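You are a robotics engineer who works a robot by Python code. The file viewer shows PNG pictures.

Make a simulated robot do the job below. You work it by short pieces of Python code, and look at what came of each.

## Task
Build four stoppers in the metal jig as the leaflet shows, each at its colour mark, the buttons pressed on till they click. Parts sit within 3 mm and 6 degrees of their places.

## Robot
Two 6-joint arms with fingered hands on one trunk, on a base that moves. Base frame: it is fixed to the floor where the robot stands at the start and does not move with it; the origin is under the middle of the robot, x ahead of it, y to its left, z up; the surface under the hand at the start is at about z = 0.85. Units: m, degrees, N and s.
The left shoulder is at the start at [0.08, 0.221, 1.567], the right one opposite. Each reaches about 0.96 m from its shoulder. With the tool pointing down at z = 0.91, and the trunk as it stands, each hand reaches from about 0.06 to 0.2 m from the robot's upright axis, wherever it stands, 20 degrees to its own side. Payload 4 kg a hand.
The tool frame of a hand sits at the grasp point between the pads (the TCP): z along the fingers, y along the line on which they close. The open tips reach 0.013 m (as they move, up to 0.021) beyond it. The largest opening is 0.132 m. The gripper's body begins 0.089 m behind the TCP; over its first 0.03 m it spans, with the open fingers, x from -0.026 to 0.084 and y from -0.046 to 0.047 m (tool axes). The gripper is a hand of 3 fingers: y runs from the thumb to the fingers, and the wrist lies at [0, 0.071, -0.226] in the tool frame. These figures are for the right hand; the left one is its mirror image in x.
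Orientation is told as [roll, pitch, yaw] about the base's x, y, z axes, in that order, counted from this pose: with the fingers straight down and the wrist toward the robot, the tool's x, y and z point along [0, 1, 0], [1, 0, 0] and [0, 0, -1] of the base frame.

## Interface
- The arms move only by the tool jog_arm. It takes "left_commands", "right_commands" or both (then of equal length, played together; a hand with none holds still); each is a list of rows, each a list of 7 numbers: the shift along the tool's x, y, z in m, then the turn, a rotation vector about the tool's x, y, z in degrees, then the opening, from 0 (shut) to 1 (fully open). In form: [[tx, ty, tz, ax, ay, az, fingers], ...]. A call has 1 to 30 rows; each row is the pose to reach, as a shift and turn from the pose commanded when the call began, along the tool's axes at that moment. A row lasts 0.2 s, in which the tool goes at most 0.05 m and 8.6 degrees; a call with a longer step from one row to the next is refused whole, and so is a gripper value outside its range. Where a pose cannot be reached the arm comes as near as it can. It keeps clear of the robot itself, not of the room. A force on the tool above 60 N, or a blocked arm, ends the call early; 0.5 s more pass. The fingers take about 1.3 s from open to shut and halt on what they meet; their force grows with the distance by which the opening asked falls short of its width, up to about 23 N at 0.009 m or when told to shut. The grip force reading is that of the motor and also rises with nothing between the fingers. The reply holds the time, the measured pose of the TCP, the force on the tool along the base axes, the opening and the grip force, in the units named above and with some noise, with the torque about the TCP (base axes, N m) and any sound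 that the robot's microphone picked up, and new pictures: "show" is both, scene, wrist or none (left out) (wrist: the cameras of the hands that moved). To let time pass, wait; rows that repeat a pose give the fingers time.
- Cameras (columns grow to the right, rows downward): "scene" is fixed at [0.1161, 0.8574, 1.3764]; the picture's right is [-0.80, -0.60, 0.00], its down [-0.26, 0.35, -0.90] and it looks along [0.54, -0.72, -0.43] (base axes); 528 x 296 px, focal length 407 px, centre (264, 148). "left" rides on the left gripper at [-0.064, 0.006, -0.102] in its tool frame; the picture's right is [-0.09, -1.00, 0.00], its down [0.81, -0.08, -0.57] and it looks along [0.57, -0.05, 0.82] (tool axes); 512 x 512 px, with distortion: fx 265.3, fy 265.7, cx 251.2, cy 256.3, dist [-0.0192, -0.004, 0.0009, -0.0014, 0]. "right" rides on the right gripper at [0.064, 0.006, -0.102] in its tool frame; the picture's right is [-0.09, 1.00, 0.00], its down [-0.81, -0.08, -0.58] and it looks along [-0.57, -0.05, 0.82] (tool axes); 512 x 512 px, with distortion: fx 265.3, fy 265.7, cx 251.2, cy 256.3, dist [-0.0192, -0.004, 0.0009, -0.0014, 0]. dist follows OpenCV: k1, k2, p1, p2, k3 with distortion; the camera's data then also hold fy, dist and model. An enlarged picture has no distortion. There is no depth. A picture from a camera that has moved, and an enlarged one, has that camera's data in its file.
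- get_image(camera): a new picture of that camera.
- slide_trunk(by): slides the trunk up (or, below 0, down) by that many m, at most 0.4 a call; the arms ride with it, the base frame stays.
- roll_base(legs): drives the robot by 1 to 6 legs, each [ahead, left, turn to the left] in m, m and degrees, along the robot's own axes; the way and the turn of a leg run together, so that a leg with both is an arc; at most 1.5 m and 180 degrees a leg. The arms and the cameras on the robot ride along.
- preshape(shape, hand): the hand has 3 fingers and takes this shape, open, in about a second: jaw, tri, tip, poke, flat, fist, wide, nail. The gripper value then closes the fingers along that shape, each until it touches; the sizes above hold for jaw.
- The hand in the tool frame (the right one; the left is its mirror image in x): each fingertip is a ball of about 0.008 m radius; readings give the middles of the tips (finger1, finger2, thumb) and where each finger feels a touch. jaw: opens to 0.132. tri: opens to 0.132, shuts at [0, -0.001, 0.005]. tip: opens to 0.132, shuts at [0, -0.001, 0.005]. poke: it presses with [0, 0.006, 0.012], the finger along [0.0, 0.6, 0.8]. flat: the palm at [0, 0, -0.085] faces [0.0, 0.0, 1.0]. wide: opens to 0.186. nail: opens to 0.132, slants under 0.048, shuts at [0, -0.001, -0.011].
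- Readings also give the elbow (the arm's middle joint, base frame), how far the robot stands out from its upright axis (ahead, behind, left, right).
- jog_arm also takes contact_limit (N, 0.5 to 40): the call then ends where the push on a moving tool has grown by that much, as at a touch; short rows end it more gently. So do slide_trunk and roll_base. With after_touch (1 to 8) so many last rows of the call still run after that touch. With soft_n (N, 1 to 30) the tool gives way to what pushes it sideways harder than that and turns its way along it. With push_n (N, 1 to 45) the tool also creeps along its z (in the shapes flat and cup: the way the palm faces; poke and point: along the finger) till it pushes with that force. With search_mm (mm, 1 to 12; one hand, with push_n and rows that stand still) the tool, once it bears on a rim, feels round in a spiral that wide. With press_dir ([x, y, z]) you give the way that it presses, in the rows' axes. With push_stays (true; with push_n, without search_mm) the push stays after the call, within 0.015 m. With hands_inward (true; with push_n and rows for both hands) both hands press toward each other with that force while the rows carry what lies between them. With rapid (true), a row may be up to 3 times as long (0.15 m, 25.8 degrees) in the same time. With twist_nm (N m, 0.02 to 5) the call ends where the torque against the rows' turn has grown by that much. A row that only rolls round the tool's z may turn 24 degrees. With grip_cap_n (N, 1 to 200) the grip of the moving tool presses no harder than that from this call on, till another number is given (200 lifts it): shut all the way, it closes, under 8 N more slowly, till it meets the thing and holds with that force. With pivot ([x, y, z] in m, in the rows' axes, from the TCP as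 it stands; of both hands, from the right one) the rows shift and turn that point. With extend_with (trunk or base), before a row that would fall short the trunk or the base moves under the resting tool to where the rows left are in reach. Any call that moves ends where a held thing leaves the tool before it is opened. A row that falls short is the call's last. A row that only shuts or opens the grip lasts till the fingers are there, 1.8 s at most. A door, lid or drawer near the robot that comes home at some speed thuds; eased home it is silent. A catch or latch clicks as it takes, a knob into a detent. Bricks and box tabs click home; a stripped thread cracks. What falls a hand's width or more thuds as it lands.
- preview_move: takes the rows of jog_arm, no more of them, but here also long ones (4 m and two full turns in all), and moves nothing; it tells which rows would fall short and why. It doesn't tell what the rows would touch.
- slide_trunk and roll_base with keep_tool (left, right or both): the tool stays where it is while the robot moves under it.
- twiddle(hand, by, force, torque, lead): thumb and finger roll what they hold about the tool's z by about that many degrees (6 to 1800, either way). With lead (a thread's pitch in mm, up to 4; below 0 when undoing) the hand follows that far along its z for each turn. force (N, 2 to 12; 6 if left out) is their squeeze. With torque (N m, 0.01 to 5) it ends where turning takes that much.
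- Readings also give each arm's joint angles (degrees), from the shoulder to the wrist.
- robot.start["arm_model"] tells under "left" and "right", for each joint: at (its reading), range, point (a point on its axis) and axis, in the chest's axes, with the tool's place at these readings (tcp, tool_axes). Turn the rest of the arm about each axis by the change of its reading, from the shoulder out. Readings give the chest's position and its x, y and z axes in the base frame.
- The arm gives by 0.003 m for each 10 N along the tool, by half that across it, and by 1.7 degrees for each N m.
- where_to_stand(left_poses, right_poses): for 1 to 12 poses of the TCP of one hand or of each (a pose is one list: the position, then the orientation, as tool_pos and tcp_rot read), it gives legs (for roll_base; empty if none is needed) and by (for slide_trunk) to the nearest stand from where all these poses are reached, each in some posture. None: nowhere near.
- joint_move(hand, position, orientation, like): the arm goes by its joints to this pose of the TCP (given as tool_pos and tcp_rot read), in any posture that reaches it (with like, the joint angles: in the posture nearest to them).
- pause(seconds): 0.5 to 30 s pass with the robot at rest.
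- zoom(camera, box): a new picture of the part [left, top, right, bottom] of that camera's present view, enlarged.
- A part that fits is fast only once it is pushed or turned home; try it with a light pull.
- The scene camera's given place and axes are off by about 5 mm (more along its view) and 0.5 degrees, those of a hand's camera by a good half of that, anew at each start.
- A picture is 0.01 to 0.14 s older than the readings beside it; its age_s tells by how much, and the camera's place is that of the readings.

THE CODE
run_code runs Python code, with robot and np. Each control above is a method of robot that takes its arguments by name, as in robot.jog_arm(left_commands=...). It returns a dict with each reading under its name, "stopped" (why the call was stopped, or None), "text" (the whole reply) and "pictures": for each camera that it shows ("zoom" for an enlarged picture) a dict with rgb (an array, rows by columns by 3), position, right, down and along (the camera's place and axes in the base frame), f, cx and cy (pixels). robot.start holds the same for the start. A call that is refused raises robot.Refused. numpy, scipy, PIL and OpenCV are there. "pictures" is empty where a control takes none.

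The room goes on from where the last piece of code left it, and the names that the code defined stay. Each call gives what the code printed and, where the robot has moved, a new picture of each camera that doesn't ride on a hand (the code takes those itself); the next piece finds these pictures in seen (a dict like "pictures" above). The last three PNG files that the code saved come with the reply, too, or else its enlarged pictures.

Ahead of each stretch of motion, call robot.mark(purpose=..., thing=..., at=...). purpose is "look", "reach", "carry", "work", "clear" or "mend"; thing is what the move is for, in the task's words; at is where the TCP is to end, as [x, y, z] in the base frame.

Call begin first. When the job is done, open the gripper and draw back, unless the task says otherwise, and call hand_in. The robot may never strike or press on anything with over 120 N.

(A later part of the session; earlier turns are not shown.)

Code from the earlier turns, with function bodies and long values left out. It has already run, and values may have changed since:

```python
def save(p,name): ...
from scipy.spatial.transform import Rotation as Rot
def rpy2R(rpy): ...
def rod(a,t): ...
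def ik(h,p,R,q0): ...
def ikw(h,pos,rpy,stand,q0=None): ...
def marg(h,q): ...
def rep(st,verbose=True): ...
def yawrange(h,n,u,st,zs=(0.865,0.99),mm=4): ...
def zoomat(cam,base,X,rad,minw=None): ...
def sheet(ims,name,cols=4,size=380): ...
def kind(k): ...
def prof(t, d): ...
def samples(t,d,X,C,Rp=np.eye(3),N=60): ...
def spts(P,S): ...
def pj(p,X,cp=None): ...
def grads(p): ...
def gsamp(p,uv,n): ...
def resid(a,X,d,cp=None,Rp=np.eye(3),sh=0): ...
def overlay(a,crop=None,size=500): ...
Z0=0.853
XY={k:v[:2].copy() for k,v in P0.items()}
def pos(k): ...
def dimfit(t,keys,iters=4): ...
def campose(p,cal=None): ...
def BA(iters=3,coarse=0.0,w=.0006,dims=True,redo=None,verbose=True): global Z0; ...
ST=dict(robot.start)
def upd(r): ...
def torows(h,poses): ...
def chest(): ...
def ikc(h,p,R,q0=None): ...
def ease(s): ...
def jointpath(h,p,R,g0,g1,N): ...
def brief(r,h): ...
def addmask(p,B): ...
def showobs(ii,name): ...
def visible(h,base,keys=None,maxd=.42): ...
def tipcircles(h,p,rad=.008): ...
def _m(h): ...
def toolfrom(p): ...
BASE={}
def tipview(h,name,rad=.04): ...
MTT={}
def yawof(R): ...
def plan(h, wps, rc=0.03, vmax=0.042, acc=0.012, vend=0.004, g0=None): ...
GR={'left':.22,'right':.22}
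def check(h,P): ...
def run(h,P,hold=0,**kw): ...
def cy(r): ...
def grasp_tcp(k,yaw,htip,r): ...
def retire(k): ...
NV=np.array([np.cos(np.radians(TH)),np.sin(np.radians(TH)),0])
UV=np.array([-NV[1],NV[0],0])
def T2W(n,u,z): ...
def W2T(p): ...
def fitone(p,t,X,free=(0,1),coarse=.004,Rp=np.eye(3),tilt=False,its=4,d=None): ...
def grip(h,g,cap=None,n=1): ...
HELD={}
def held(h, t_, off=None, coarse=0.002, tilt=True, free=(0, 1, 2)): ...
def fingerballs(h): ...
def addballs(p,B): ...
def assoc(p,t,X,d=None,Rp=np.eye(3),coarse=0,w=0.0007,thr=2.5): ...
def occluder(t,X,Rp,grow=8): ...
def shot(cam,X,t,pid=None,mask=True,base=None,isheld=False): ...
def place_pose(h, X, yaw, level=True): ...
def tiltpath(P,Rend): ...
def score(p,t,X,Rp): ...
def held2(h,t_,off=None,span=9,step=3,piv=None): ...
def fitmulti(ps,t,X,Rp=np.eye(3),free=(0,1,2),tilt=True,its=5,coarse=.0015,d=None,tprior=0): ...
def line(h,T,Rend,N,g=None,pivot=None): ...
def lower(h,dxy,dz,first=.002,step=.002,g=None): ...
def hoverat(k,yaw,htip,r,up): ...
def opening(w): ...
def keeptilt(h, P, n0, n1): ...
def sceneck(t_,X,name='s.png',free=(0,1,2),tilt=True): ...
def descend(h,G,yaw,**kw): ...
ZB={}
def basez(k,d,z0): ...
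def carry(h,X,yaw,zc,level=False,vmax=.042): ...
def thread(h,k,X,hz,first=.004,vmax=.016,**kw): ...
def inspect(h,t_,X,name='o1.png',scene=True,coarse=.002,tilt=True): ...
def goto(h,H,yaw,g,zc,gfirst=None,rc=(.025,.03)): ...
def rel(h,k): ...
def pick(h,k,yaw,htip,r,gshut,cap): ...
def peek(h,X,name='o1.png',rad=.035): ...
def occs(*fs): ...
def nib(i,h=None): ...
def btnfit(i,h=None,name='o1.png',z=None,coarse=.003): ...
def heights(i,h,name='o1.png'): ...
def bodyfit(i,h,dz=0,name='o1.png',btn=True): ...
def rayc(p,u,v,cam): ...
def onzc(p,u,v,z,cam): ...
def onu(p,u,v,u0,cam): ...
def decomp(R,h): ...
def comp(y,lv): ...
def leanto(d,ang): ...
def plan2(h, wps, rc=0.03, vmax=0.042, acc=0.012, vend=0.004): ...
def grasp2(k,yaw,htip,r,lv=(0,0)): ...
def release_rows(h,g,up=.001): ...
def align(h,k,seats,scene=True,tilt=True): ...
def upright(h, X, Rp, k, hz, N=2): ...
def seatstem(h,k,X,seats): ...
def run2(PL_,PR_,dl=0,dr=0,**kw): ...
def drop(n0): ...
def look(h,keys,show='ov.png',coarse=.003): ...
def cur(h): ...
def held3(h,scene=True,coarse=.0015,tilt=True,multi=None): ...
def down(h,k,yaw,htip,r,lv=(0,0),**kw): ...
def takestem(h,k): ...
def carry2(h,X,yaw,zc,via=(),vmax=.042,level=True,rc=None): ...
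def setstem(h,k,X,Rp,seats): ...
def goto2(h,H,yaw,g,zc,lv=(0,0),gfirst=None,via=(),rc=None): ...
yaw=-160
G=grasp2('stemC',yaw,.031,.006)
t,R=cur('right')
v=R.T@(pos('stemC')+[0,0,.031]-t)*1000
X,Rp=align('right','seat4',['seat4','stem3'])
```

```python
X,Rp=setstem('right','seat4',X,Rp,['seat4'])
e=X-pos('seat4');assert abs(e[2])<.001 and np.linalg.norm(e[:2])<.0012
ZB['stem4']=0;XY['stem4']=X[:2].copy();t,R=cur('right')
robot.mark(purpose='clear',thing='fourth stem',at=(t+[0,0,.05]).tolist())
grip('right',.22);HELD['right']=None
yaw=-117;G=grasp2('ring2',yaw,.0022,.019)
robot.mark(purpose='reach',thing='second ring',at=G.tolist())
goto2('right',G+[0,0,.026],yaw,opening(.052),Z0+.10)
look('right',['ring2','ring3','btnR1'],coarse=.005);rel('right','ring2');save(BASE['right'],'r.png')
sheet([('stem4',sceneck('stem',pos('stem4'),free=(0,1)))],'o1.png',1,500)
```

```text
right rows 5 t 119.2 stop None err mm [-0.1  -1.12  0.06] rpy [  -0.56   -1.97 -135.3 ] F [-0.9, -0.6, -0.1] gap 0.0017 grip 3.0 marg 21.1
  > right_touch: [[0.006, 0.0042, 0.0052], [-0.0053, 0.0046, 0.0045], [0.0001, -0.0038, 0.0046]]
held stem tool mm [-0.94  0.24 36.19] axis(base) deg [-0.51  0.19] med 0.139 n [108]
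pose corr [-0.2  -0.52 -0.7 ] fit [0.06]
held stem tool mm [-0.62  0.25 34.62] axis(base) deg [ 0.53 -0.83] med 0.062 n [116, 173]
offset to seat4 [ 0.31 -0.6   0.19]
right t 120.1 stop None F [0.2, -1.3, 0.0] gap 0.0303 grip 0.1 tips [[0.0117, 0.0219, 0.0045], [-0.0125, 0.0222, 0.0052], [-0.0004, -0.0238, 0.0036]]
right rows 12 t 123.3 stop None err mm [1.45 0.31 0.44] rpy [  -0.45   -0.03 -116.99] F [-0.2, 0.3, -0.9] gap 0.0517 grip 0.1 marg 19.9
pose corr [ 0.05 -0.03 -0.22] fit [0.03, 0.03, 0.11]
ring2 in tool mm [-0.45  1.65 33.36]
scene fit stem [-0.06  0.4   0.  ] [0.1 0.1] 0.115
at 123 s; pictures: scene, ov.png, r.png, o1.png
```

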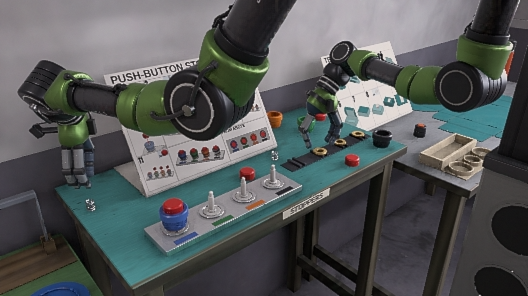

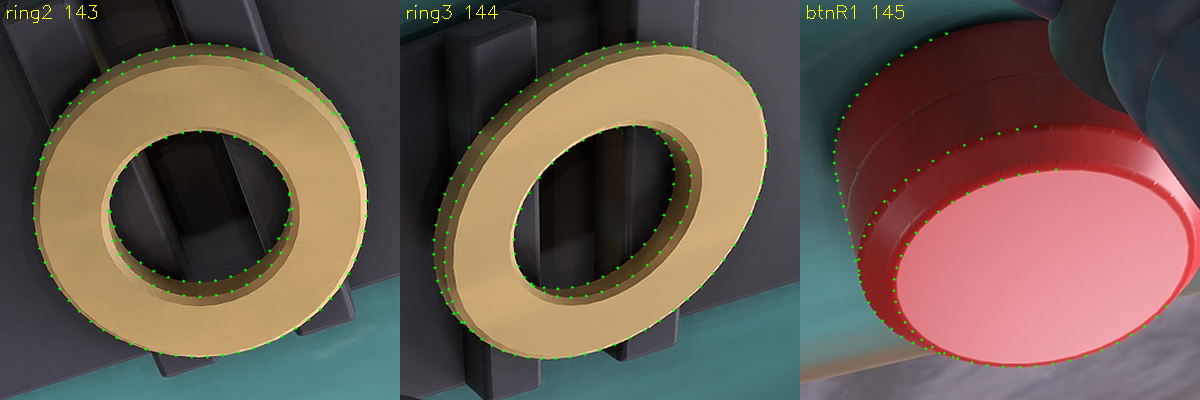

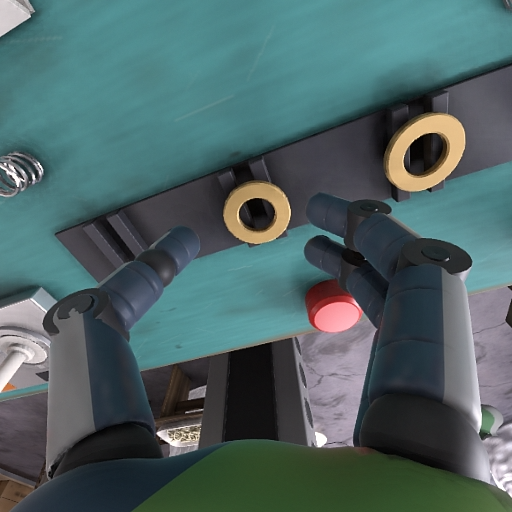

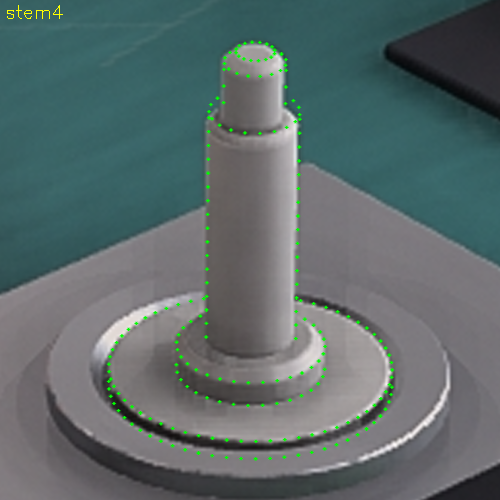

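```python
down('right','ring2',yaw,.003,.019)
look('right',['ring2','ring3']);v=rel('right','ring2');print(ST['right_fingertips'])
```

```text
right rows 4 t 124.5 stop None err mm [ 0.48 -0.8  -0.31] rpy [   0.21    0.21 -116.62] F [1.3, -0.1, 1.1] gap 0.0517 grip 0.1 marg 28.1
  > right_touch: [-, [-0.0136, 0.0342, 0.0143], -]
pose corr [-0.3   0.45 -0.33] fit [0.03, 0.03]
ring2 in tool mm [-0.54  0.83  7.85]
[[0.0117, 0.0338, 0.005], [-0.0124, 0.0343, 0.0053], [0.0001, -0.0349, 0.0046]]
at 125 s; pictures: scene, ov.png
```

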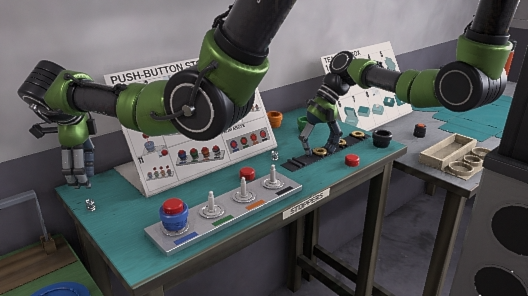

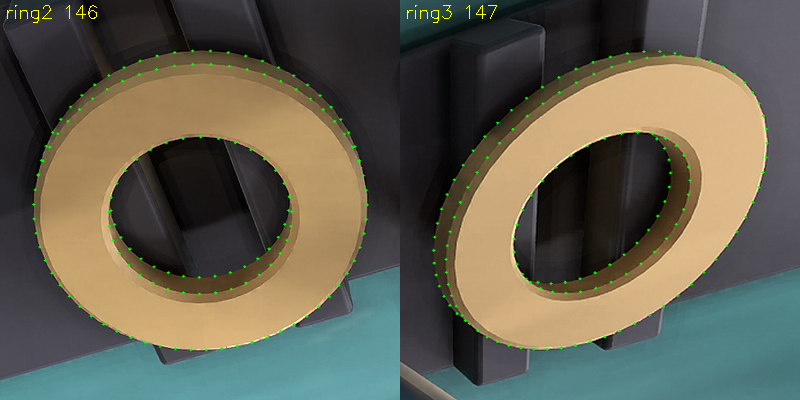

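```python
MTT['right']=MTT['right']-np.array([0,0,.0013])
def handballs(h,p,R,g):
    y=.008+g*.066;B=[]
    for x,s in((.012,1),(-.012,1),(0,-1)):
        ch=[(x,s*y,.005,.0085),(x,s*(y+max(.002,.0245-.3*y)),-.007,.009),(x,s*(.043+.37*y),-.04,.01),(x,s*.034,-.09,.011)]
        for a,b in zip(ch,ch[1:]):
            for f in np.linspace(0,1,5): B.append(np.array(a)*(1-f)+np.array(b)*f)
    sx=1 if h=='right' else -1
    B+=[(0,.02,-.11,.03),(0,-.02,-.11,.03),(0,0,-.135,.045),(sx*.066,.006,-.107,.022),(0,.03,-.17,.045),(0,.071,-.226,.065)]
    B=np.array(B);return p+B[:,:3]@R.T,B[:,3]
GONE={'stemA','stemB','stemC','stemD','ring1','blue','springL1','btnL2','aim'}
def obstacles(skip=()):
    O=[]
    for k in XY:
        if '_' in k or k in GONE or k in skip or kind(k)=='seat': continue
        X=pos(k);t=kind(k)
        for r,z0,z1 in {'stem':[(.019,0,.008),(.006,0,.051)],'ring':[(.019,-.001,.0045)],'body':[(.025,0,.025),(.029,.025,.0405)],'btn':[(.0195,0,.021)],'spring':[(.009,0,.021)]}[t]: O.append((k,X,r,z0,z1))
    return O
def clear(h,P,skip=(),held=None):
    O=obstacles(skip);out={}
    for p,R,g in P:
        C,r=handballs(h,p,R,g)
        if HELD.get(h):
            t_,off,Rt=HELD[h];rr={'stem':.019,'ring':.019,'body':.026,'btn':.0195,'spring':.009}[t_];a=np.arange(12)*np.pi/6
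            C=np.vstack([C,p+R@off+np.stack([rr*np.cos(a),rr*np.sin(a),0*a],1)]);r=np.r_[r,np.zeros(12)]
        for k,X,R_,z0,z1 in O:
            d=np.hypot(np.maximum(np.linalg.norm(C[:,:2]-X[:2],axis=1)-R_,0),np.maximum(np.maximum(X[2]+z0-C[:,2],C[:,2]-X[2]-z1),0))-r;out[k]=min(out.get(k,9),d.min())
        for nm,(u0,u1,n0,zb) in(('leaflet',(.111,.534,.721,Z0)),('gift',(-.65,-.235,.675,.775))):
            n=C@NV-n0;u=C@UV;z=C[:,2]-zb;s=np.clip(n*.49+z*.872,0,.315);d2=np.hypot(n-s*.49,z-s*.872)
            d=np.hypot(d2,np.maximum(np.maximum(u0-u,u-u1),0))-r;out[nm]=min(out.get(nm,9),d.min())
    return {k:round(v*1000) for k,v in sorted(out.items(),key=lambda x:x[1])[:3]}
def takering(h,k,up):
    t,R=cur(h);v=R.T@(pos(k)-t);b=[float(v[0])*.6,float(v[1]-.0005)*.6,-up,0,0,0]
    r=upd(robot.jog_arm(**{h+'_commands':[b+[GR[h]],b+[.2]]},grip_cap_n=6));GR[h]=.2;brief(r,h);print([l for l in r['text'].split('\n') if 'touch' in l])
    t,R=cur(h);HELD[h]=('ring',np.array([0,.0004,.0066]),R.T);X,Rp,ims=held3(h,coarse=.003);sheet(ims,'o2.png',1,500);retire(k);GONE.add(k)
takering('right','ring2',.0005)
for y in(-50,-60,-70,-110,-115,-120):
    T,R=place_pose('right',pos('stem2')+[0,0,.012],y-12,False);q,e=ikc('right',T,R);q2,e2=ikc('right',T+[0,0,.07],R)
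    print(y,marg('right',q),marg('right',q2),e,e2,clear('right',[(T,R,.36)],skip=['stem2']))
```

```text
right t 125.6 stop None pos [0.6032, -0.0701, 0.8674] rot [0.2, 0.1, -116.5] F [-0.3, -1.0, 0.2] gap 0.0336 grip 5.1 tips [[0.0121, 0.024, 0.0047], [-0.0121, 0.025, 0.005], [0.0004, -0.0227, 0.0028]]
['right_touch: [[0.0082, 0.0187, 0.0052], [-0.0101, 0.0199, 0.0068], [0.0001, -0.0151, 0.0027]]']
held ring tool mm [-0.6   1.08  5.89] axis(base) deg [-1.06 -1.21] med 0.025 n [113]
-50 (np.float64(34.41094785494519), 6) (np.float64(24.397198342081467), 6) 0 0 {'body1': 20, 'stem3': 27, 'btn1': 30}
-60 (np.float64(39.811704829768615), 6) (np.float64(29.964403870156843), 6) 0 0 {'body1': 12, 'btn1': 21, 'stem3': 23}
-70 (np.float64(45.436466862039794), 6) (np.float64(35.535968768557154), 6) 0 0 {'body1': 4, 'btn1': 13, 'stem3': 20}
-110 (np.float64(20.935629714143232), 7) (np.float64(16.688916348607165), 7) 0 0 {'body1': 5, 'btn1': 14, 'stem3': 20}
-115 (np.float64(13.667476373676436), 7) (np.float64(10.393398970784716), 7) 0 0 {'body1': 9, 'btn1': 18, 'stem3': 20}
-120 (np.float64(6.112239095156184), 7) (np.float64(3.931275689246206), 7) 0 0 {'body1': 13, 'btn1': 22, 'stem3': 22}
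at 126 s; pictures: scene, o2.png
```

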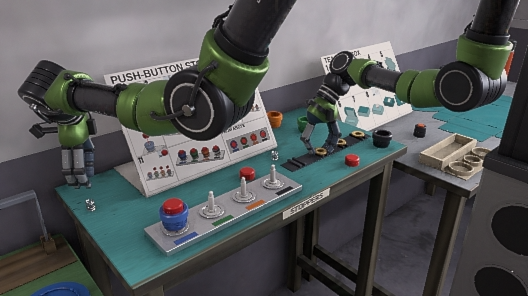

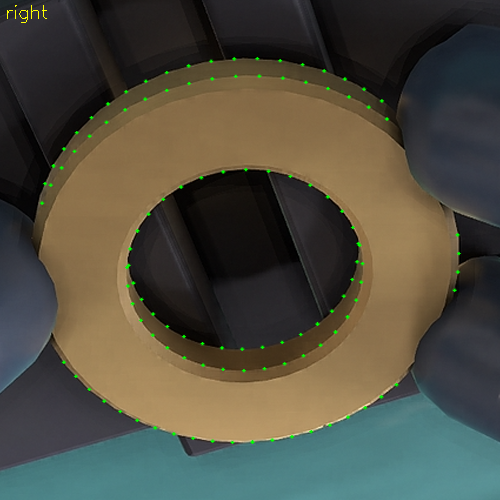

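```python
def dense(h,P):
    t,R=cur(h);out=[];prev=(t,R,GR[h])
    for q in P:
        out+=[((prev[0]+q[0])/2,q[1],max(prev[2],q[2])),q];prev=q
    return out
def safe(h,P,skip=(),lim=3):
    c=clear(h,dense(h,P)[1:],skip);print('clearance',c)
    if min(c.values())<lim: raise Exception('too close')
    return P
def carry2(h,X,yaw,zc,via=(),vmax=.042,level=True,rc=None,skip=()):
    T,Rt_=place_pose(h,X,yaw,level);y_,l_=decomp(Rt_,h);t,R=cur(h)
    W=[(np.r_[t[:2],zc],None,None,None)]+list(via)+[(np.r_[T[:2],max(zc,T[2]+.012)],y_,None,l_),(T,None,None,None)]
    return run(h,safe(h,plan2(h,W,rc=rc or [.025]+[.04]*len(via)+[.02],vmax=vmax),skip))
def goto2(h,H,yaw,g,zc,lv=(0,0),gfirst=None,via=(),rc=None,skip=()):
    t,R=cur(h);W=[(np.r_[t[:2],zc],None,gfirst,None)]+list(via)+[(np.r_[H[:2],max(zc,H[2]+.012)],yaw,g,lv),(H,None,None,None)]
    return run(h,safe(h,plan2(h,W,rc=rc or [.022]+[.04]*len(via)+[.025]),skip))
GR['right']=.25  # for the clearance model only: the fingers rest on the ring
GR['right']=.2
robot.mark(purpose='carry',thing='second ring',at=(pos('stem2')+[0,0,.018]).tolist())
carry2('right',pos('stem2')+[0,0,.060],-69,Z0+.105)
X,Rp=align('right','stem2',['stem2','seat2'])
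```

```text
clearance {'stem2': 10, 'ring3': 26, 'stem3': 26}
right rows 16 t 129.4 stop None err mm [3.8  0.48 1.66] rpy [  0.01  -1.4  -69.53] F [0.8, 0.0, 0.9] gap 0.0306 grip 4.4 marg 20.2
  > right_touch: [[0.0074, 0.0177, 0.0054], [-0.0082, 0.0177, 0.0058], [0.0002, -0.0176, 0.0043]]
held ring tool mm [-0.34  0.2   6.67] axis(base) deg [-0.72  0.6 ] med 0.026 n [111]
pose corr [0.25 1.2  1.39] fit [0.16, 0.09]
held ring tool mm [-0.65  0.17  7.05] axis(base) deg [-0.3  0.6] med 0.047 n [107, 64]
offset to stem2 [ 1.91  0.3  59.62]
at 129 s; pictures: scene, ov.png, o1.png
```

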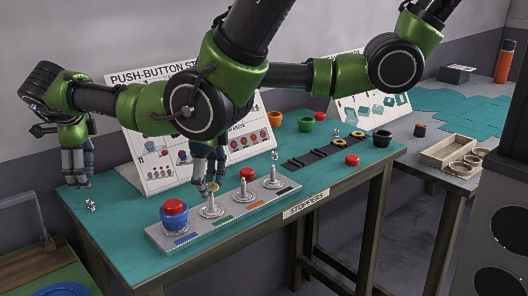

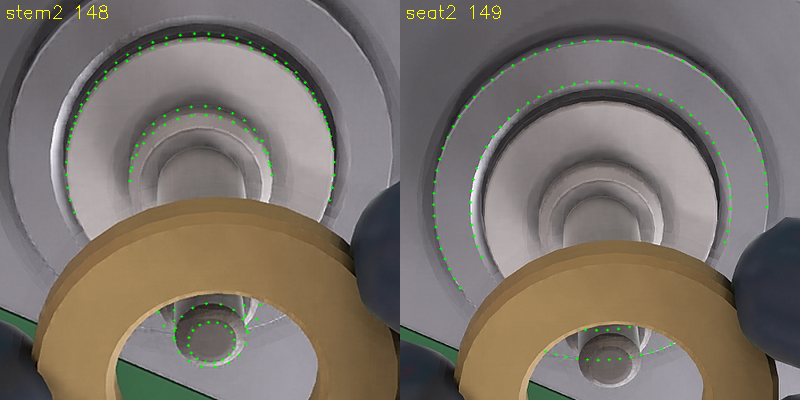

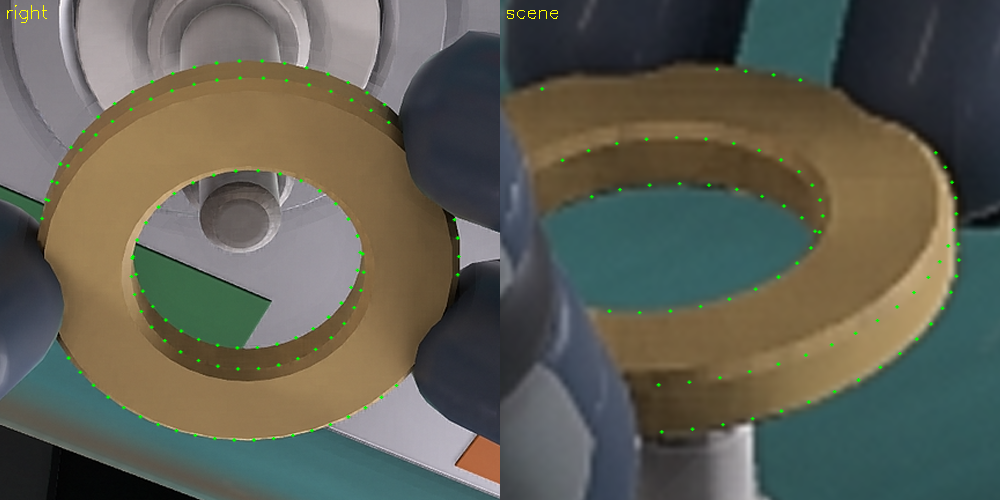

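```python
retire('stem2');XY['stem2']=XY['stem2']+[.0002,.0003]
thread('right','stem2',X,.012)
X,Rp=align('right','stem2',['stem2','seat2'])
```

```text
right rows 6 t 131.0 stop None err mm [ 1.62  0.08 -1.82] rpy [ -0.1   -1.5  -69.44] F [0.2, 0.1, -0.2] gap 0.0306 grip 4.5 marg 31.9
  > right_touch: [[0.0086, 0.0173, 0.0052], [-0.0081, 0.0181, 0.0059], [-0.0002, -0.0173, 0.0041]]
held ring tool mm [-0.32  0.22  6.65] axis(base) deg [-1.11  0.68] med 0.046 n [94]
pose corr [-0.45  1.02  0.95] fit [0.11, 0.08]
held ring tool mm [0.42 0.27 5.19] axis(base) deg [-1.98  0.01] med 0.075 n [99, 54]
offset to stem2 [ 1.19  0.61 12.1 ]
at 131 s; pictures: scene, ov.png, o1.png
```

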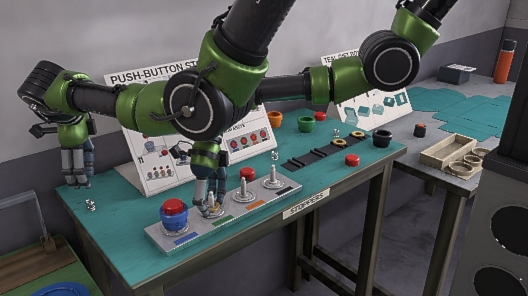

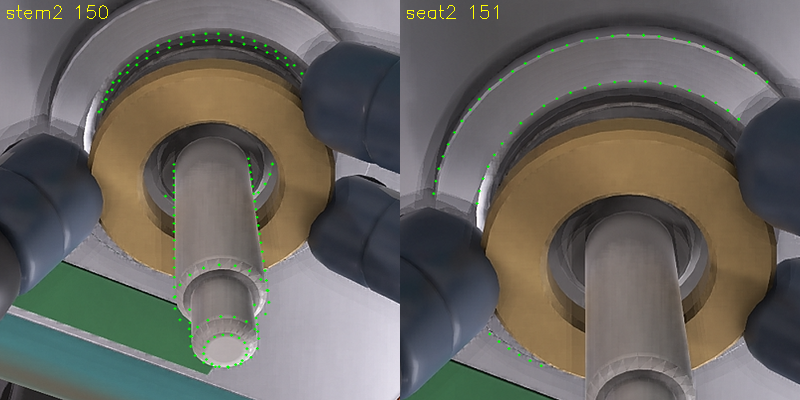

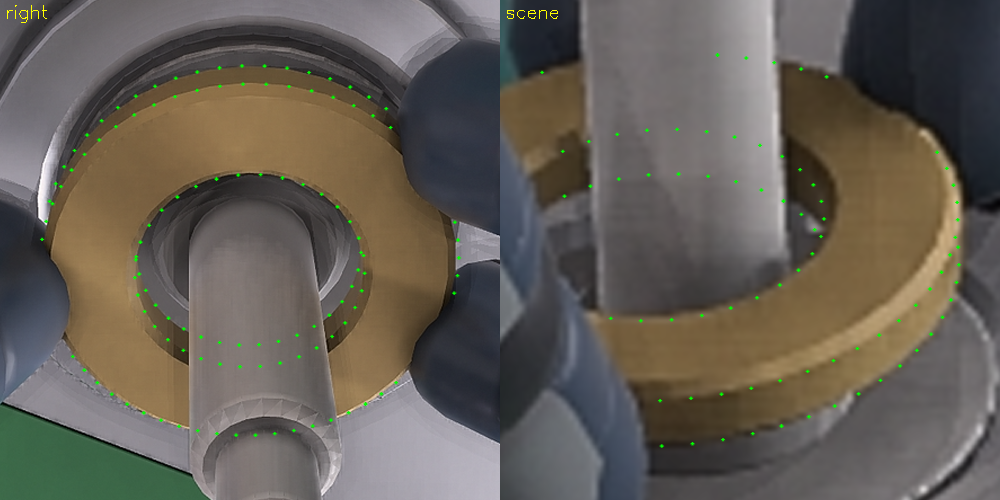

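```python
def letgo(h,dxy,g,dz=0,thing=''):
    t,R=cur(h);T=t+np.r_[dxy,dz];P=[(T,R,GR[h])] if np.linalg.norm(np.r_[dxy,dz])>.0004 else []
    if not P: T=t
    robot.mark(purpose='clear',thing=thing,at=T.tolist())
    P+=P[:1]
    r=run(h,P+[(T,R,g)]);HELD[h]=None
letgo('right',[-.0012,-.0007],.355,thing='second ring')
look('right',['seat2'],show=None);retire('stem2')
Y,Rp=inspect('right','ring',pos('stem2')+[0,0,.0039])
```

```text
right rows 3 t 132.5 stop None err mm [-0.14  0.86  1.37] rpy [ -0.02  -1.52 -69.5 ] F [0.2, 0.9, 0.2] gap 0.0461 grip 0.1 marg 38.4
pose corr [0.03 0.86 0.8 ] fit [0.07]
inspect ring off mm [-0.63 -0.24  0.17] tilt [-0.9 -0.2] med 0.071
at 133 s; pictures: scene, o1.png
```

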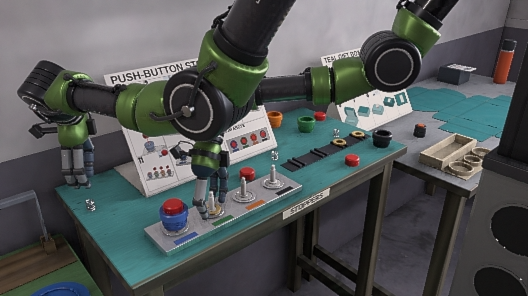

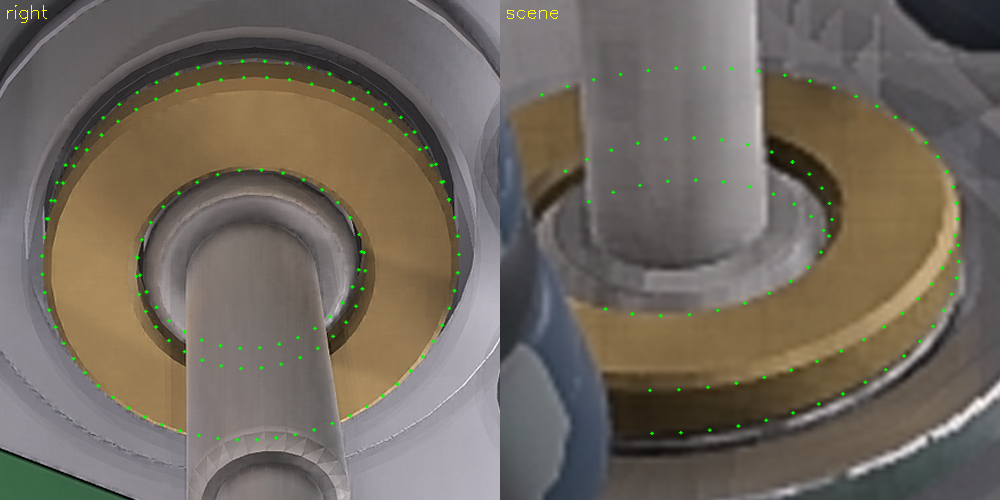

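```python
ZB['ringS2']=.0039;XY['ringS2']=Y[:2].copy()
yaw=-121;G=grasp2('ring3',yaw,.003,.019)
robot.mark(purpose='reach',thing='third ring',at=G.tolist())
goto2('right',G+[0,0,.026],yaw,opening(.052),Z0+.108,skip=['stem2','ringS2'],rc=[.015,.03])
look('right',['ring3','ring4','springR2'],coarse=.005);rel('right','ring3');save(BASE['right'],'r.png')
```

```text
clearance {'body1': 14, 'ring3': 20, 'btn1': 23}
right rows 19 t 136.8 stop None err mm [-1.   -1.23  0.09] rpy [  -0.16   -0.24 -120.55] F [-0.5, -0.5, -0.2] gap 0.0509 grip 0.1 marg 14.5
pose corr [-1.32  0.55 -0.35] fit [0.02, 0.03, 0.25]
ring3 in tool mm [-0.33  0.59 34.56]
at 137 s; pictures: scene, ov.png, r.png
```

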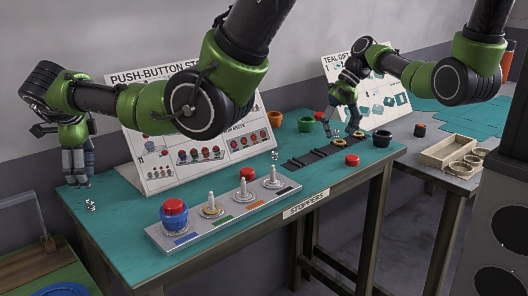

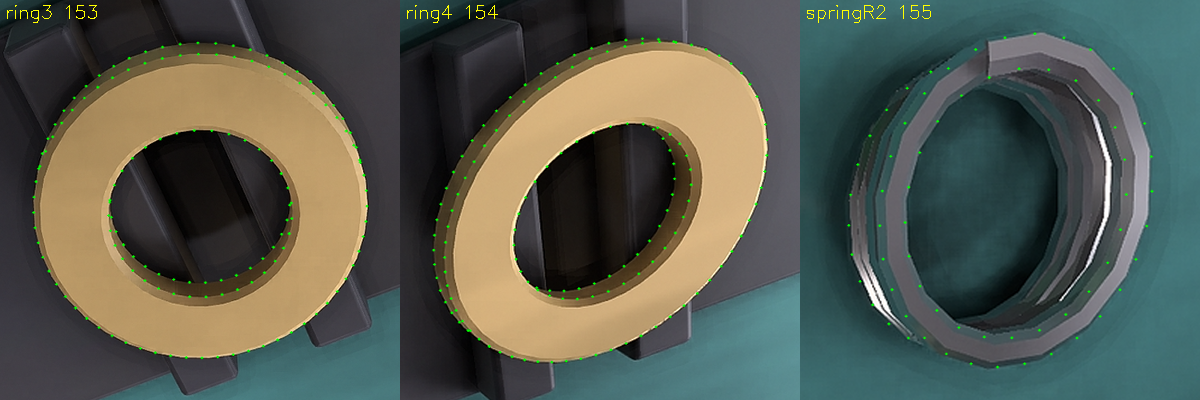

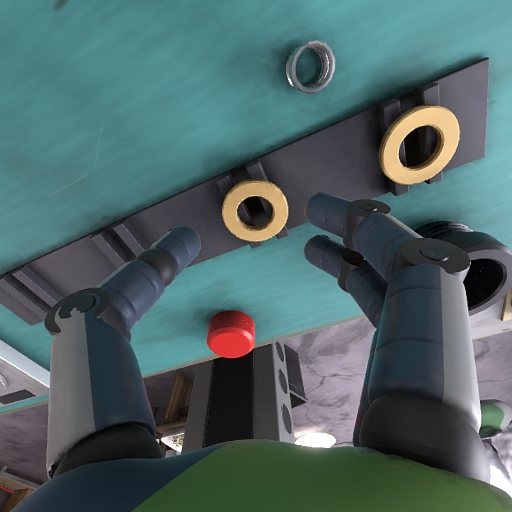

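```python
down('right','ring3',yaw,.0028,.019)
look('right',['ring3','ring4'],show=None);v=rel('right','ring3')
assert abs(v[0])<.002 and abs(v[1])<.003 and .0055<v[2]<.0095
takering('right','ring3',float(np.clip(.0072-v[2],-.001,.001)))
robot.mark(purpose='carry',thing='third ring',at=(pos('stem3')+[0,0,.018]).tolist())
carry2('right',pos('stem3')+[0,0,.060],-121,Z0+.10)
retire('stem3');X,Rp=align('right','stem3',['stem3','seat3'])
```

```text
right rows 4 t 138.1 stop None err mm [ 0.99  0.85 -0.43] rpy [  -0.04    0.14 -121.1 ] F [0.1, -0.1, -0.6] gap 0.0509 grip 0.0 marg 22.5
pose corr [-0.01 -0.34 -0.67] fit [0.03, 0.03]
ring3 in tool mm [-1.21  1.17  7.02]
right t 139.5 stop None pos [0.5875, -0.1583, 0.8666] rot [-0.2, 0.2, -121.1] F [0.6, -1.6, -0.1] gap 0.0344 grip 4.6 tips [[0.0118, 0.0245, 0.0051], [-0.0122, 0.0262, 0.0053], [-0.0002, -0.0241, 0.0033]]
['right_touch: [[0.0076, 0.0183, 0.0047], [-0.0115, 0.02, 0.0065], [0.0014, -0.0163, 0.0028]]']
held ring tool mm [-1.23  1.18  6.26] axis(base) deg [-1.04 -1.88] med 0.024 n [117]
clearance {'stem3': 10, 'stem4': 22, 'ring4': 26}
right rows 16 t 143.2 stop None err mm [1.21 0.4  1.07] rpy [   0.06   -2.21 -121.19] F [-0.2, 0.1, -0.3] gap 0.0319 grip 4.1 marg 17.3
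  > right_touch: [[0.0086, 0.0185, 0.0042], [-0.0084, 0.0173, 0.0048], [-0.0003, -0.0163, 0.0041]]
held ring tool mm [-0.87  0.61  6.69] axis(base) deg [-1.15  1.46] med 0.028 n [99]
pose corr [ 0.03 -0.8   0.28] fit [0.09, 0.06]
held ring tool mm [-0.53  0.69  6.2 ] axis(base) deg [-1.5   1.86] med 0.04 n [101, 96]
offset to stem3 [ 1.8  -0.16 60.15]
at 143 s; pictures: scene, o2.png, ov.png, o1.png
```

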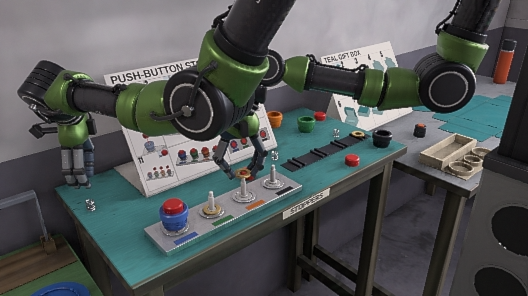

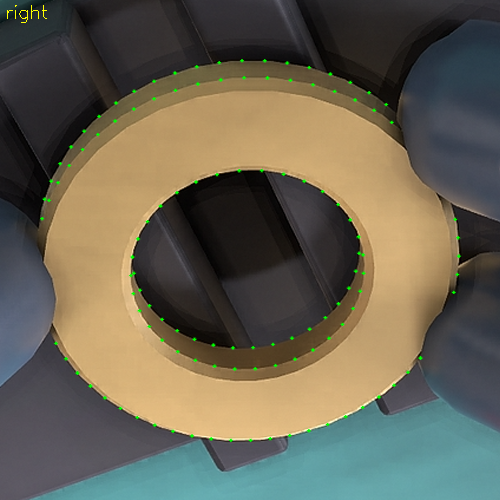

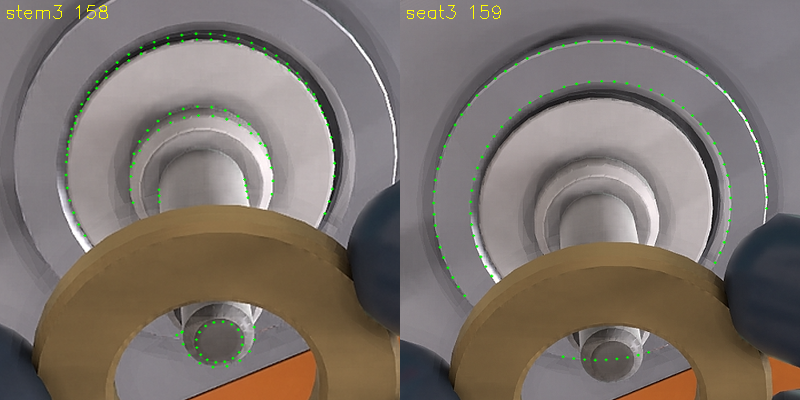

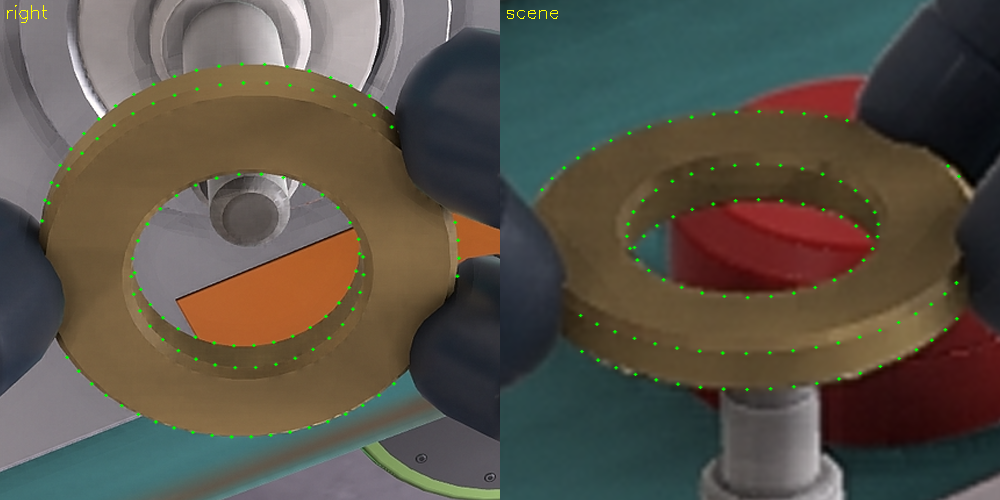

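```python
def thread2(h,k,X,Rp,hz,first=.004,vmax=.016,gain=1.,**kw):
    t,R=cur(h);dR=Rot.from_rotvec(np.cross(Rp[:,2],[0,0,1])*gain).as_matrix();G=pos(k)+[0,0,hz]+dR@(t-X);y_,l_=decomp(dR@R,h)
    return run(h,plan2(h,[(np.r_[G[:2],t[2]-first],y_,None,l_),(G,None,None,None)],rc=.002,vmax=vmax,vend=.003,acc=.006),**kw)
thread2('right','stem3',X,Rp,.0122,gain=.8)
X,Rp=align('right','stem3',['stem3','seat3'])
```

```text
right rows 6 t 144.9 stop None err mm [-1.7  -0.64 -0.05] rpy [  -1.92   -1.51 -121.06] F [0.5, 0.1, -0.5] gap 0.0319 grip 4.3 marg 26.3
  > right_touch: [[0.0075, 0.0179, 0.0046], [-0.0091, 0.0187, 0.0055], [-0.0004, -0.0153, 0.0042]]
held ring tool mm [-0.77  0.63  6.65] axis(base) deg [-0.09 -0.21] med 0.026 n [91]
pose corr [-0.45 -1.02 -0.43] fit [0.07, 0.08]
held ring tool mm [-0.54  0.62  6.22] axis(base) deg [-0.23  0.02] med 0.035 n [88, 83]
offset to stem3 [-0.74 -0.65 12.32]
at 145 s; pictures: scene, ov.png, o1.png
```

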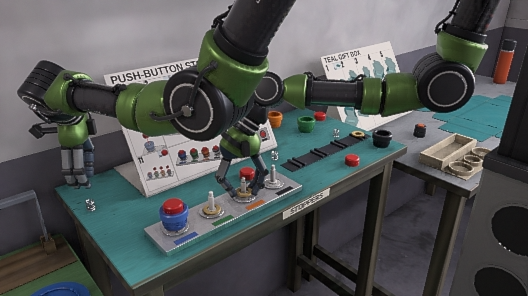

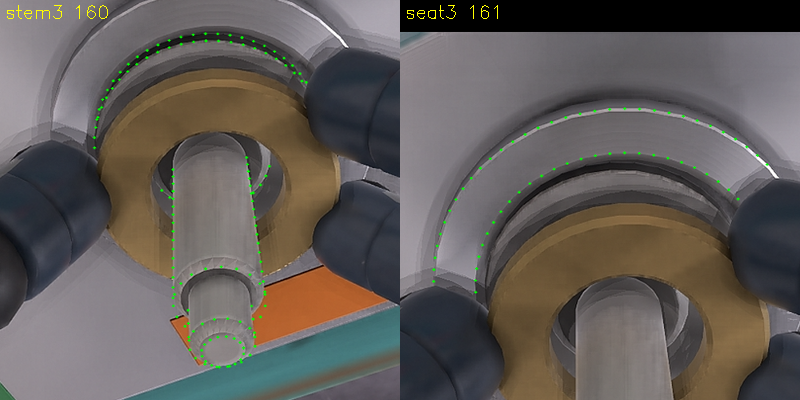

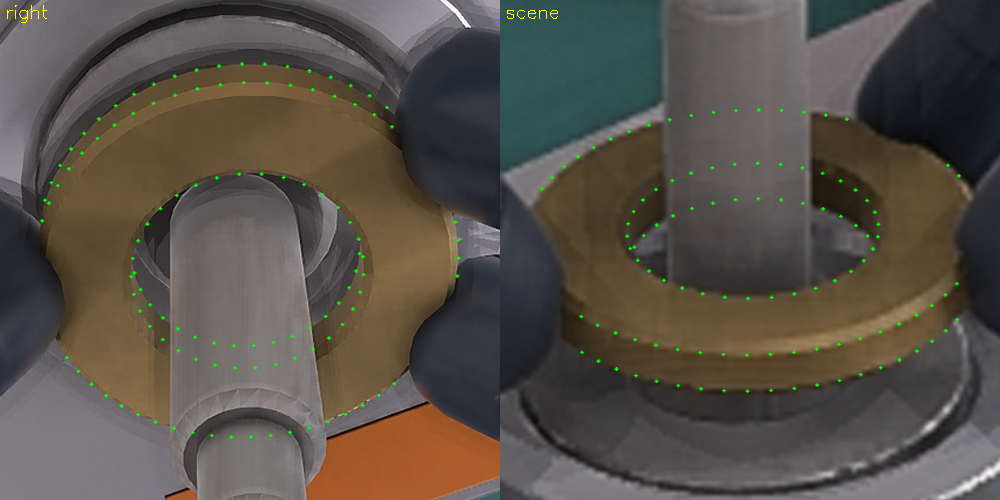

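```python
letgo('right',[.0006,.0006],.355,thing='third ring')
look('right',['seat3'],show=None);retire('stem3')
Y,Rp=inspect('right','ring',pos('stem3')+[0,0,.0039]);ZB['ringS3']=.0039;XY['ringS3']=Y[:2].copy()
for y in(-105,-110,-113,-116,-120):
    R=rpy2R([0,0,y-12]);G=grasp2('ring4',y-12,.003,.019);print(y,[(marg('right',ikc('right',G+[0,0,z],R)[0])[0].round(1),ikc('right',G+[0,0,z],R)[1]) for z in(0,.026,.06,.09)],clear('right',[(G,R,.39)],skip=['ring4']))
```

```text
right rows 3 t 146.3 stop None err mm [ 0.82  0.83 -0.47] rpy [  -1.87   -1.44 -121.24] F [0.3, 0.2, 0.0] gap 0.0465 grip 0.1 marg 29.8
pose corr [ 1.09 -0.25 -0.24] fit [0.13]
inspect ring off mm [ 0.   -0.05  0.  ] tilt [-0.2  0.2] med 0.048
-105 [(np.float64(17.3), 0), (np.float64(13.8), 0), (np.float64(9.4), 0), (np.float64(5.6), 0)] {'springR2': 23, 'black': 27, 'green': 95}
-110 [(np.float64(20.1), 0), (np.float64(16.6), 0), (np.float64(12.2), 0), (np.float64(8.5), 0)] {'springR2': 19, 'black': 23, 'green': 91}
-113 [(np.float64(21.8), 0), (np.float64(18.4), 0), (np.float64(14.0), 0), (np.float64(10.2), 0)] {'springR2': 17, 'black': 21, 'green': 88}
-116 [(np.float64(23.6), 0), (np.float64(20.1), 0), (np.float64(15.8), 0), (np.float64(12.0), 0)] {'springR2': 14, 'black': 19, 'green': 86}
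-120 [(np.float64(26.0), 0), (np.float64(22.5), 0), (np.float64(18.2), 0), (np.float64(14.4), 0)] {'springR2': 11, 'black': 15, 'green': 83}
at 146 s; pictures: scene, o1.png
```

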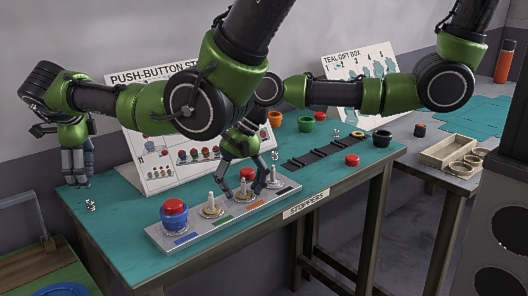

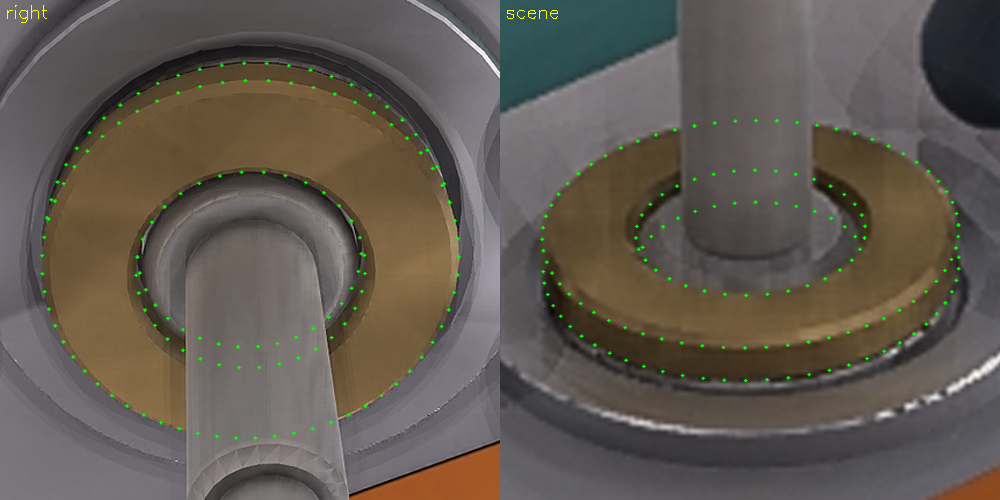

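```python
yaw=-115;G=grasp2('ring4',yaw,.003,.019)
robot.mark(purpose='reach',thing='fourth ring',at=G.tolist())
goto2('right',G+[0,0,.026],yaw,opening(.052),Z0+.102,skip=['stem3','ringS3'],rc=[.015,.03])
look('right',['ring4','black'],coarse=.005);rel('right','ring4');save(BASE['right'],'r.png')
```

```text
clearance {'ring4': 20, 'stem4': 24, 'black': 27}
right rows 18 t 150.5 stop None err mm [ 2.4  -1.48 -0.56] rpy [   0.14   -0.09 -114.89] F [-0.3, 0.4, -0.3] gap 0.0511 grip 0.1 marg 6.7
pose corr [-0.19 -0.11 -0.5 ] fit [0.03, 0.03]
ring4 in tool mm [-3.17  1.46 33.44]
at 150 s; pictures: scene, ov.png, r.png
```

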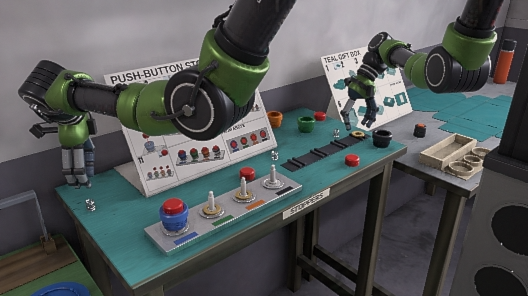

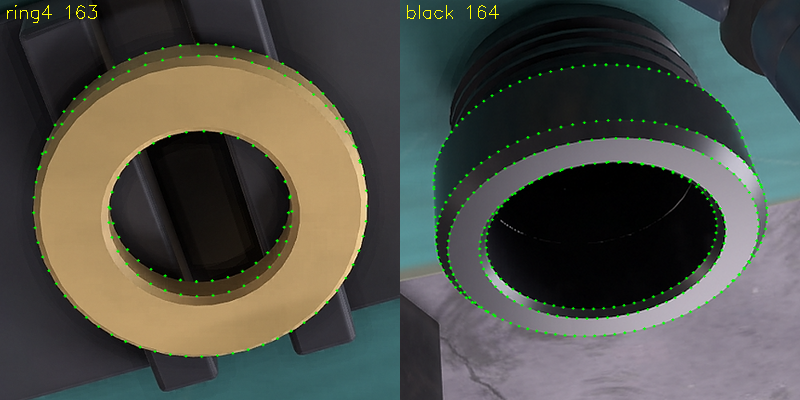

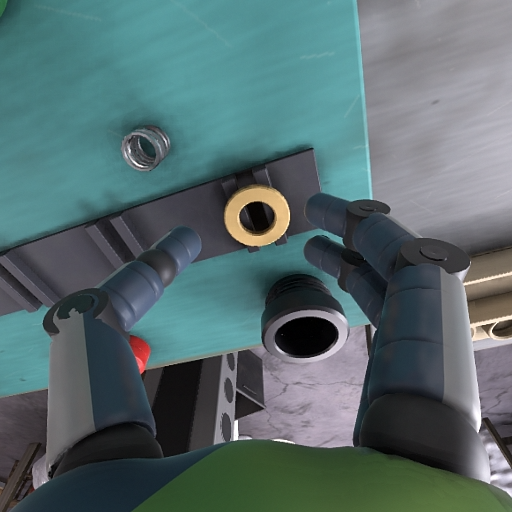

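```python
down('right','ring4',yaw,.0033,.019)
look('right',['ring4','black'],show=None);v=rel('right','ring4')
assert abs(v[0])<.0025 and abs(v[1])<.003 and .0055<v[2]<.0098
takering('right','ring4',float(np.clip(.0076-v[2],-.001,.0015)))
assert .028<ST['right_finger_gap']<.037
robot.mark(purpose='carry',thing='fourth ring',at=(pos('stem4')+[0,0,.018]).tolist())
carry2('right',pos('stem4')+[0,0,.060],-121,Z0+.098,level=False)
retire('stem4');X,Rp=align('right','stem4',['stem4','seat4'])
```

```text
right rows 4 t 151.7 stop None err mm [-0.92  1.06 -0.66] rpy [   0.13   -0.15 -114.87] F [-0.9, -0.2, 0.4] gap 0.0511 grip 0.2 marg 13.5
pose corr [-0.31  0.13 -1.09] fit [0.03, 0.03]
ring4 in tool mm [0.92 1.63 8.11]
right t 152.8 stop None pos [0.5677, -0.2447, 0.8676] rot [0.1, -0.2, -114.8] F [-0.5, -1.4, 0.4] gap 0.032 grip 4.0 tips [[0.0124, 0.024, 0.0042], [-0.0116, 0.024, 0.0054], [0.0004, -0.0239, 0.005]]
['right_touch: [[0.0075, 0.0181, 0.0058], [-0.01, 0.0185, 0.0068], [-0.0001, -0.0167, 0.003]]']
held ring tool mm [-0.49  0.35  6.92] axis(base) deg [-0.68 -0.42] med 0.025 n [116]
clearance {'stem4': 11, 'black': 28, 'springR2': 28}
right rows 16 t 156.9 stop None err mm [3.09 0.4  2.97] rpy [  -0.09    0.21 -121.21] F [-0.6, 0.7, 0.2] gap 0.0314 grip 4.2 marg 7.3
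  > right_touch: [[0.0074, 0.0167, 0.0045], [-0.0079, 0.0167, 0.0041], [0.0004, -0.0165, 0.0042]]
held ring tool mm [-0.34 -0.35  7.11] axis(base) deg [ 0.09 -0.17] med 0.025 n [107]
pose corr [ 0.22  1.6  -0.58] fit [0.09, 0.06]
held ring tool mm [-0.37 -0.32  7.13] axis(base) deg [ 0.05 -0.01] med 0.044 n [106, 94]
offset to stem4 [ 2.27  0.9  63.53]
at 157 s; pictures: scene, o2.png, ov.png, o1.png
```

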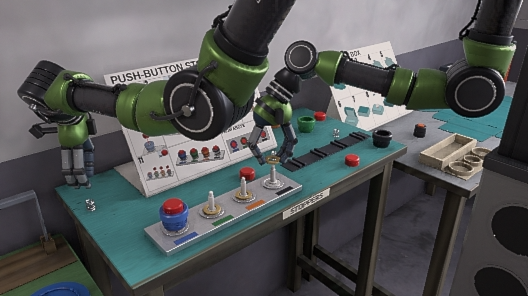

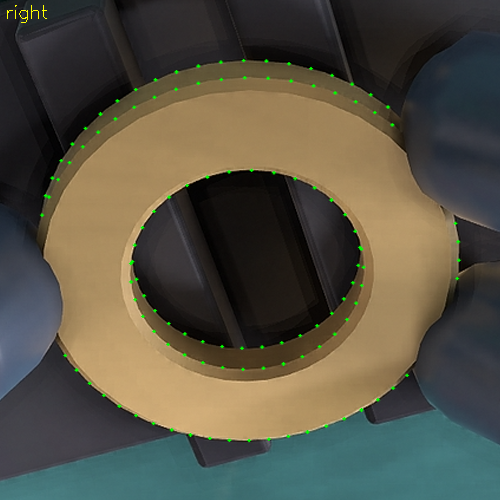

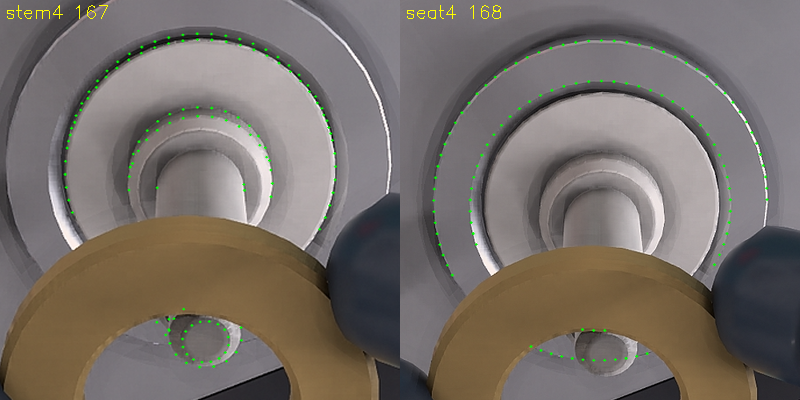

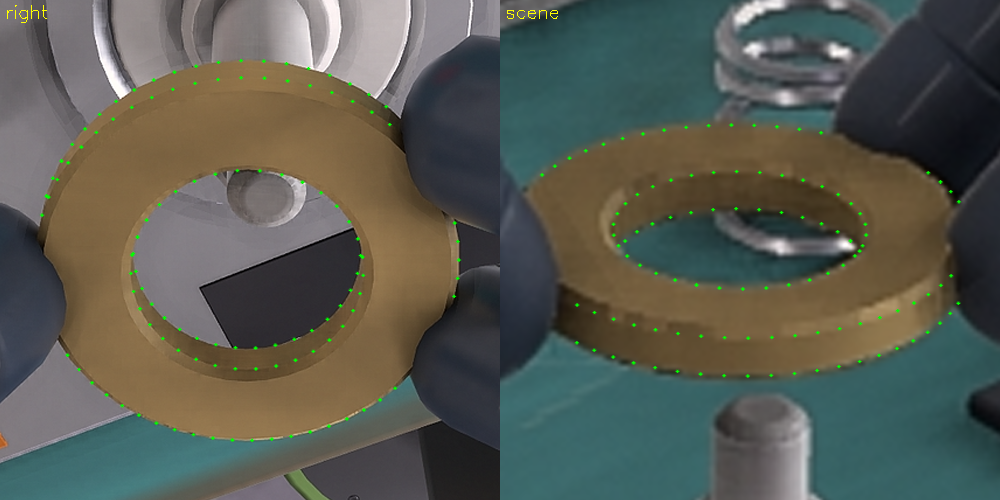

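```python
thread2('right','stem4',X,Rp,.012,first=.006,gain=0)
X,Rp=align('right','stem4',['stem4','seat4'])
```

```text
right rows 6 t 158.5 stop None err mm [-0.63  1.46  0.27] rpy [  -0.06    0.2  -121.34] F [-0.8, -0.5, 0.6] gap 0.0314 grip 3.9 marg 37.0
  > right_touch: [[0.0076, 0.0168, 0.0047], [-0.008, 0.0165, 0.0053], [0.0, -0.0169, 0.0039]]
held ring tool mm [-0.22 -0.31  6.98] axis(base) deg [-0.34 -0.11] med 0.044 n [94]
pose corr [0.41 1.27 0.15] fit [0.12, 0.07]
held ring tool mm [-0.09 -0.38  6.8 ] axis(base) deg [-0.41 -0.05] med 0.036 n [97, 83]
offset to stem4 [-0.99  1.4  12.27]
at 158 s; pictures: scene, ov.png, o1.png
```

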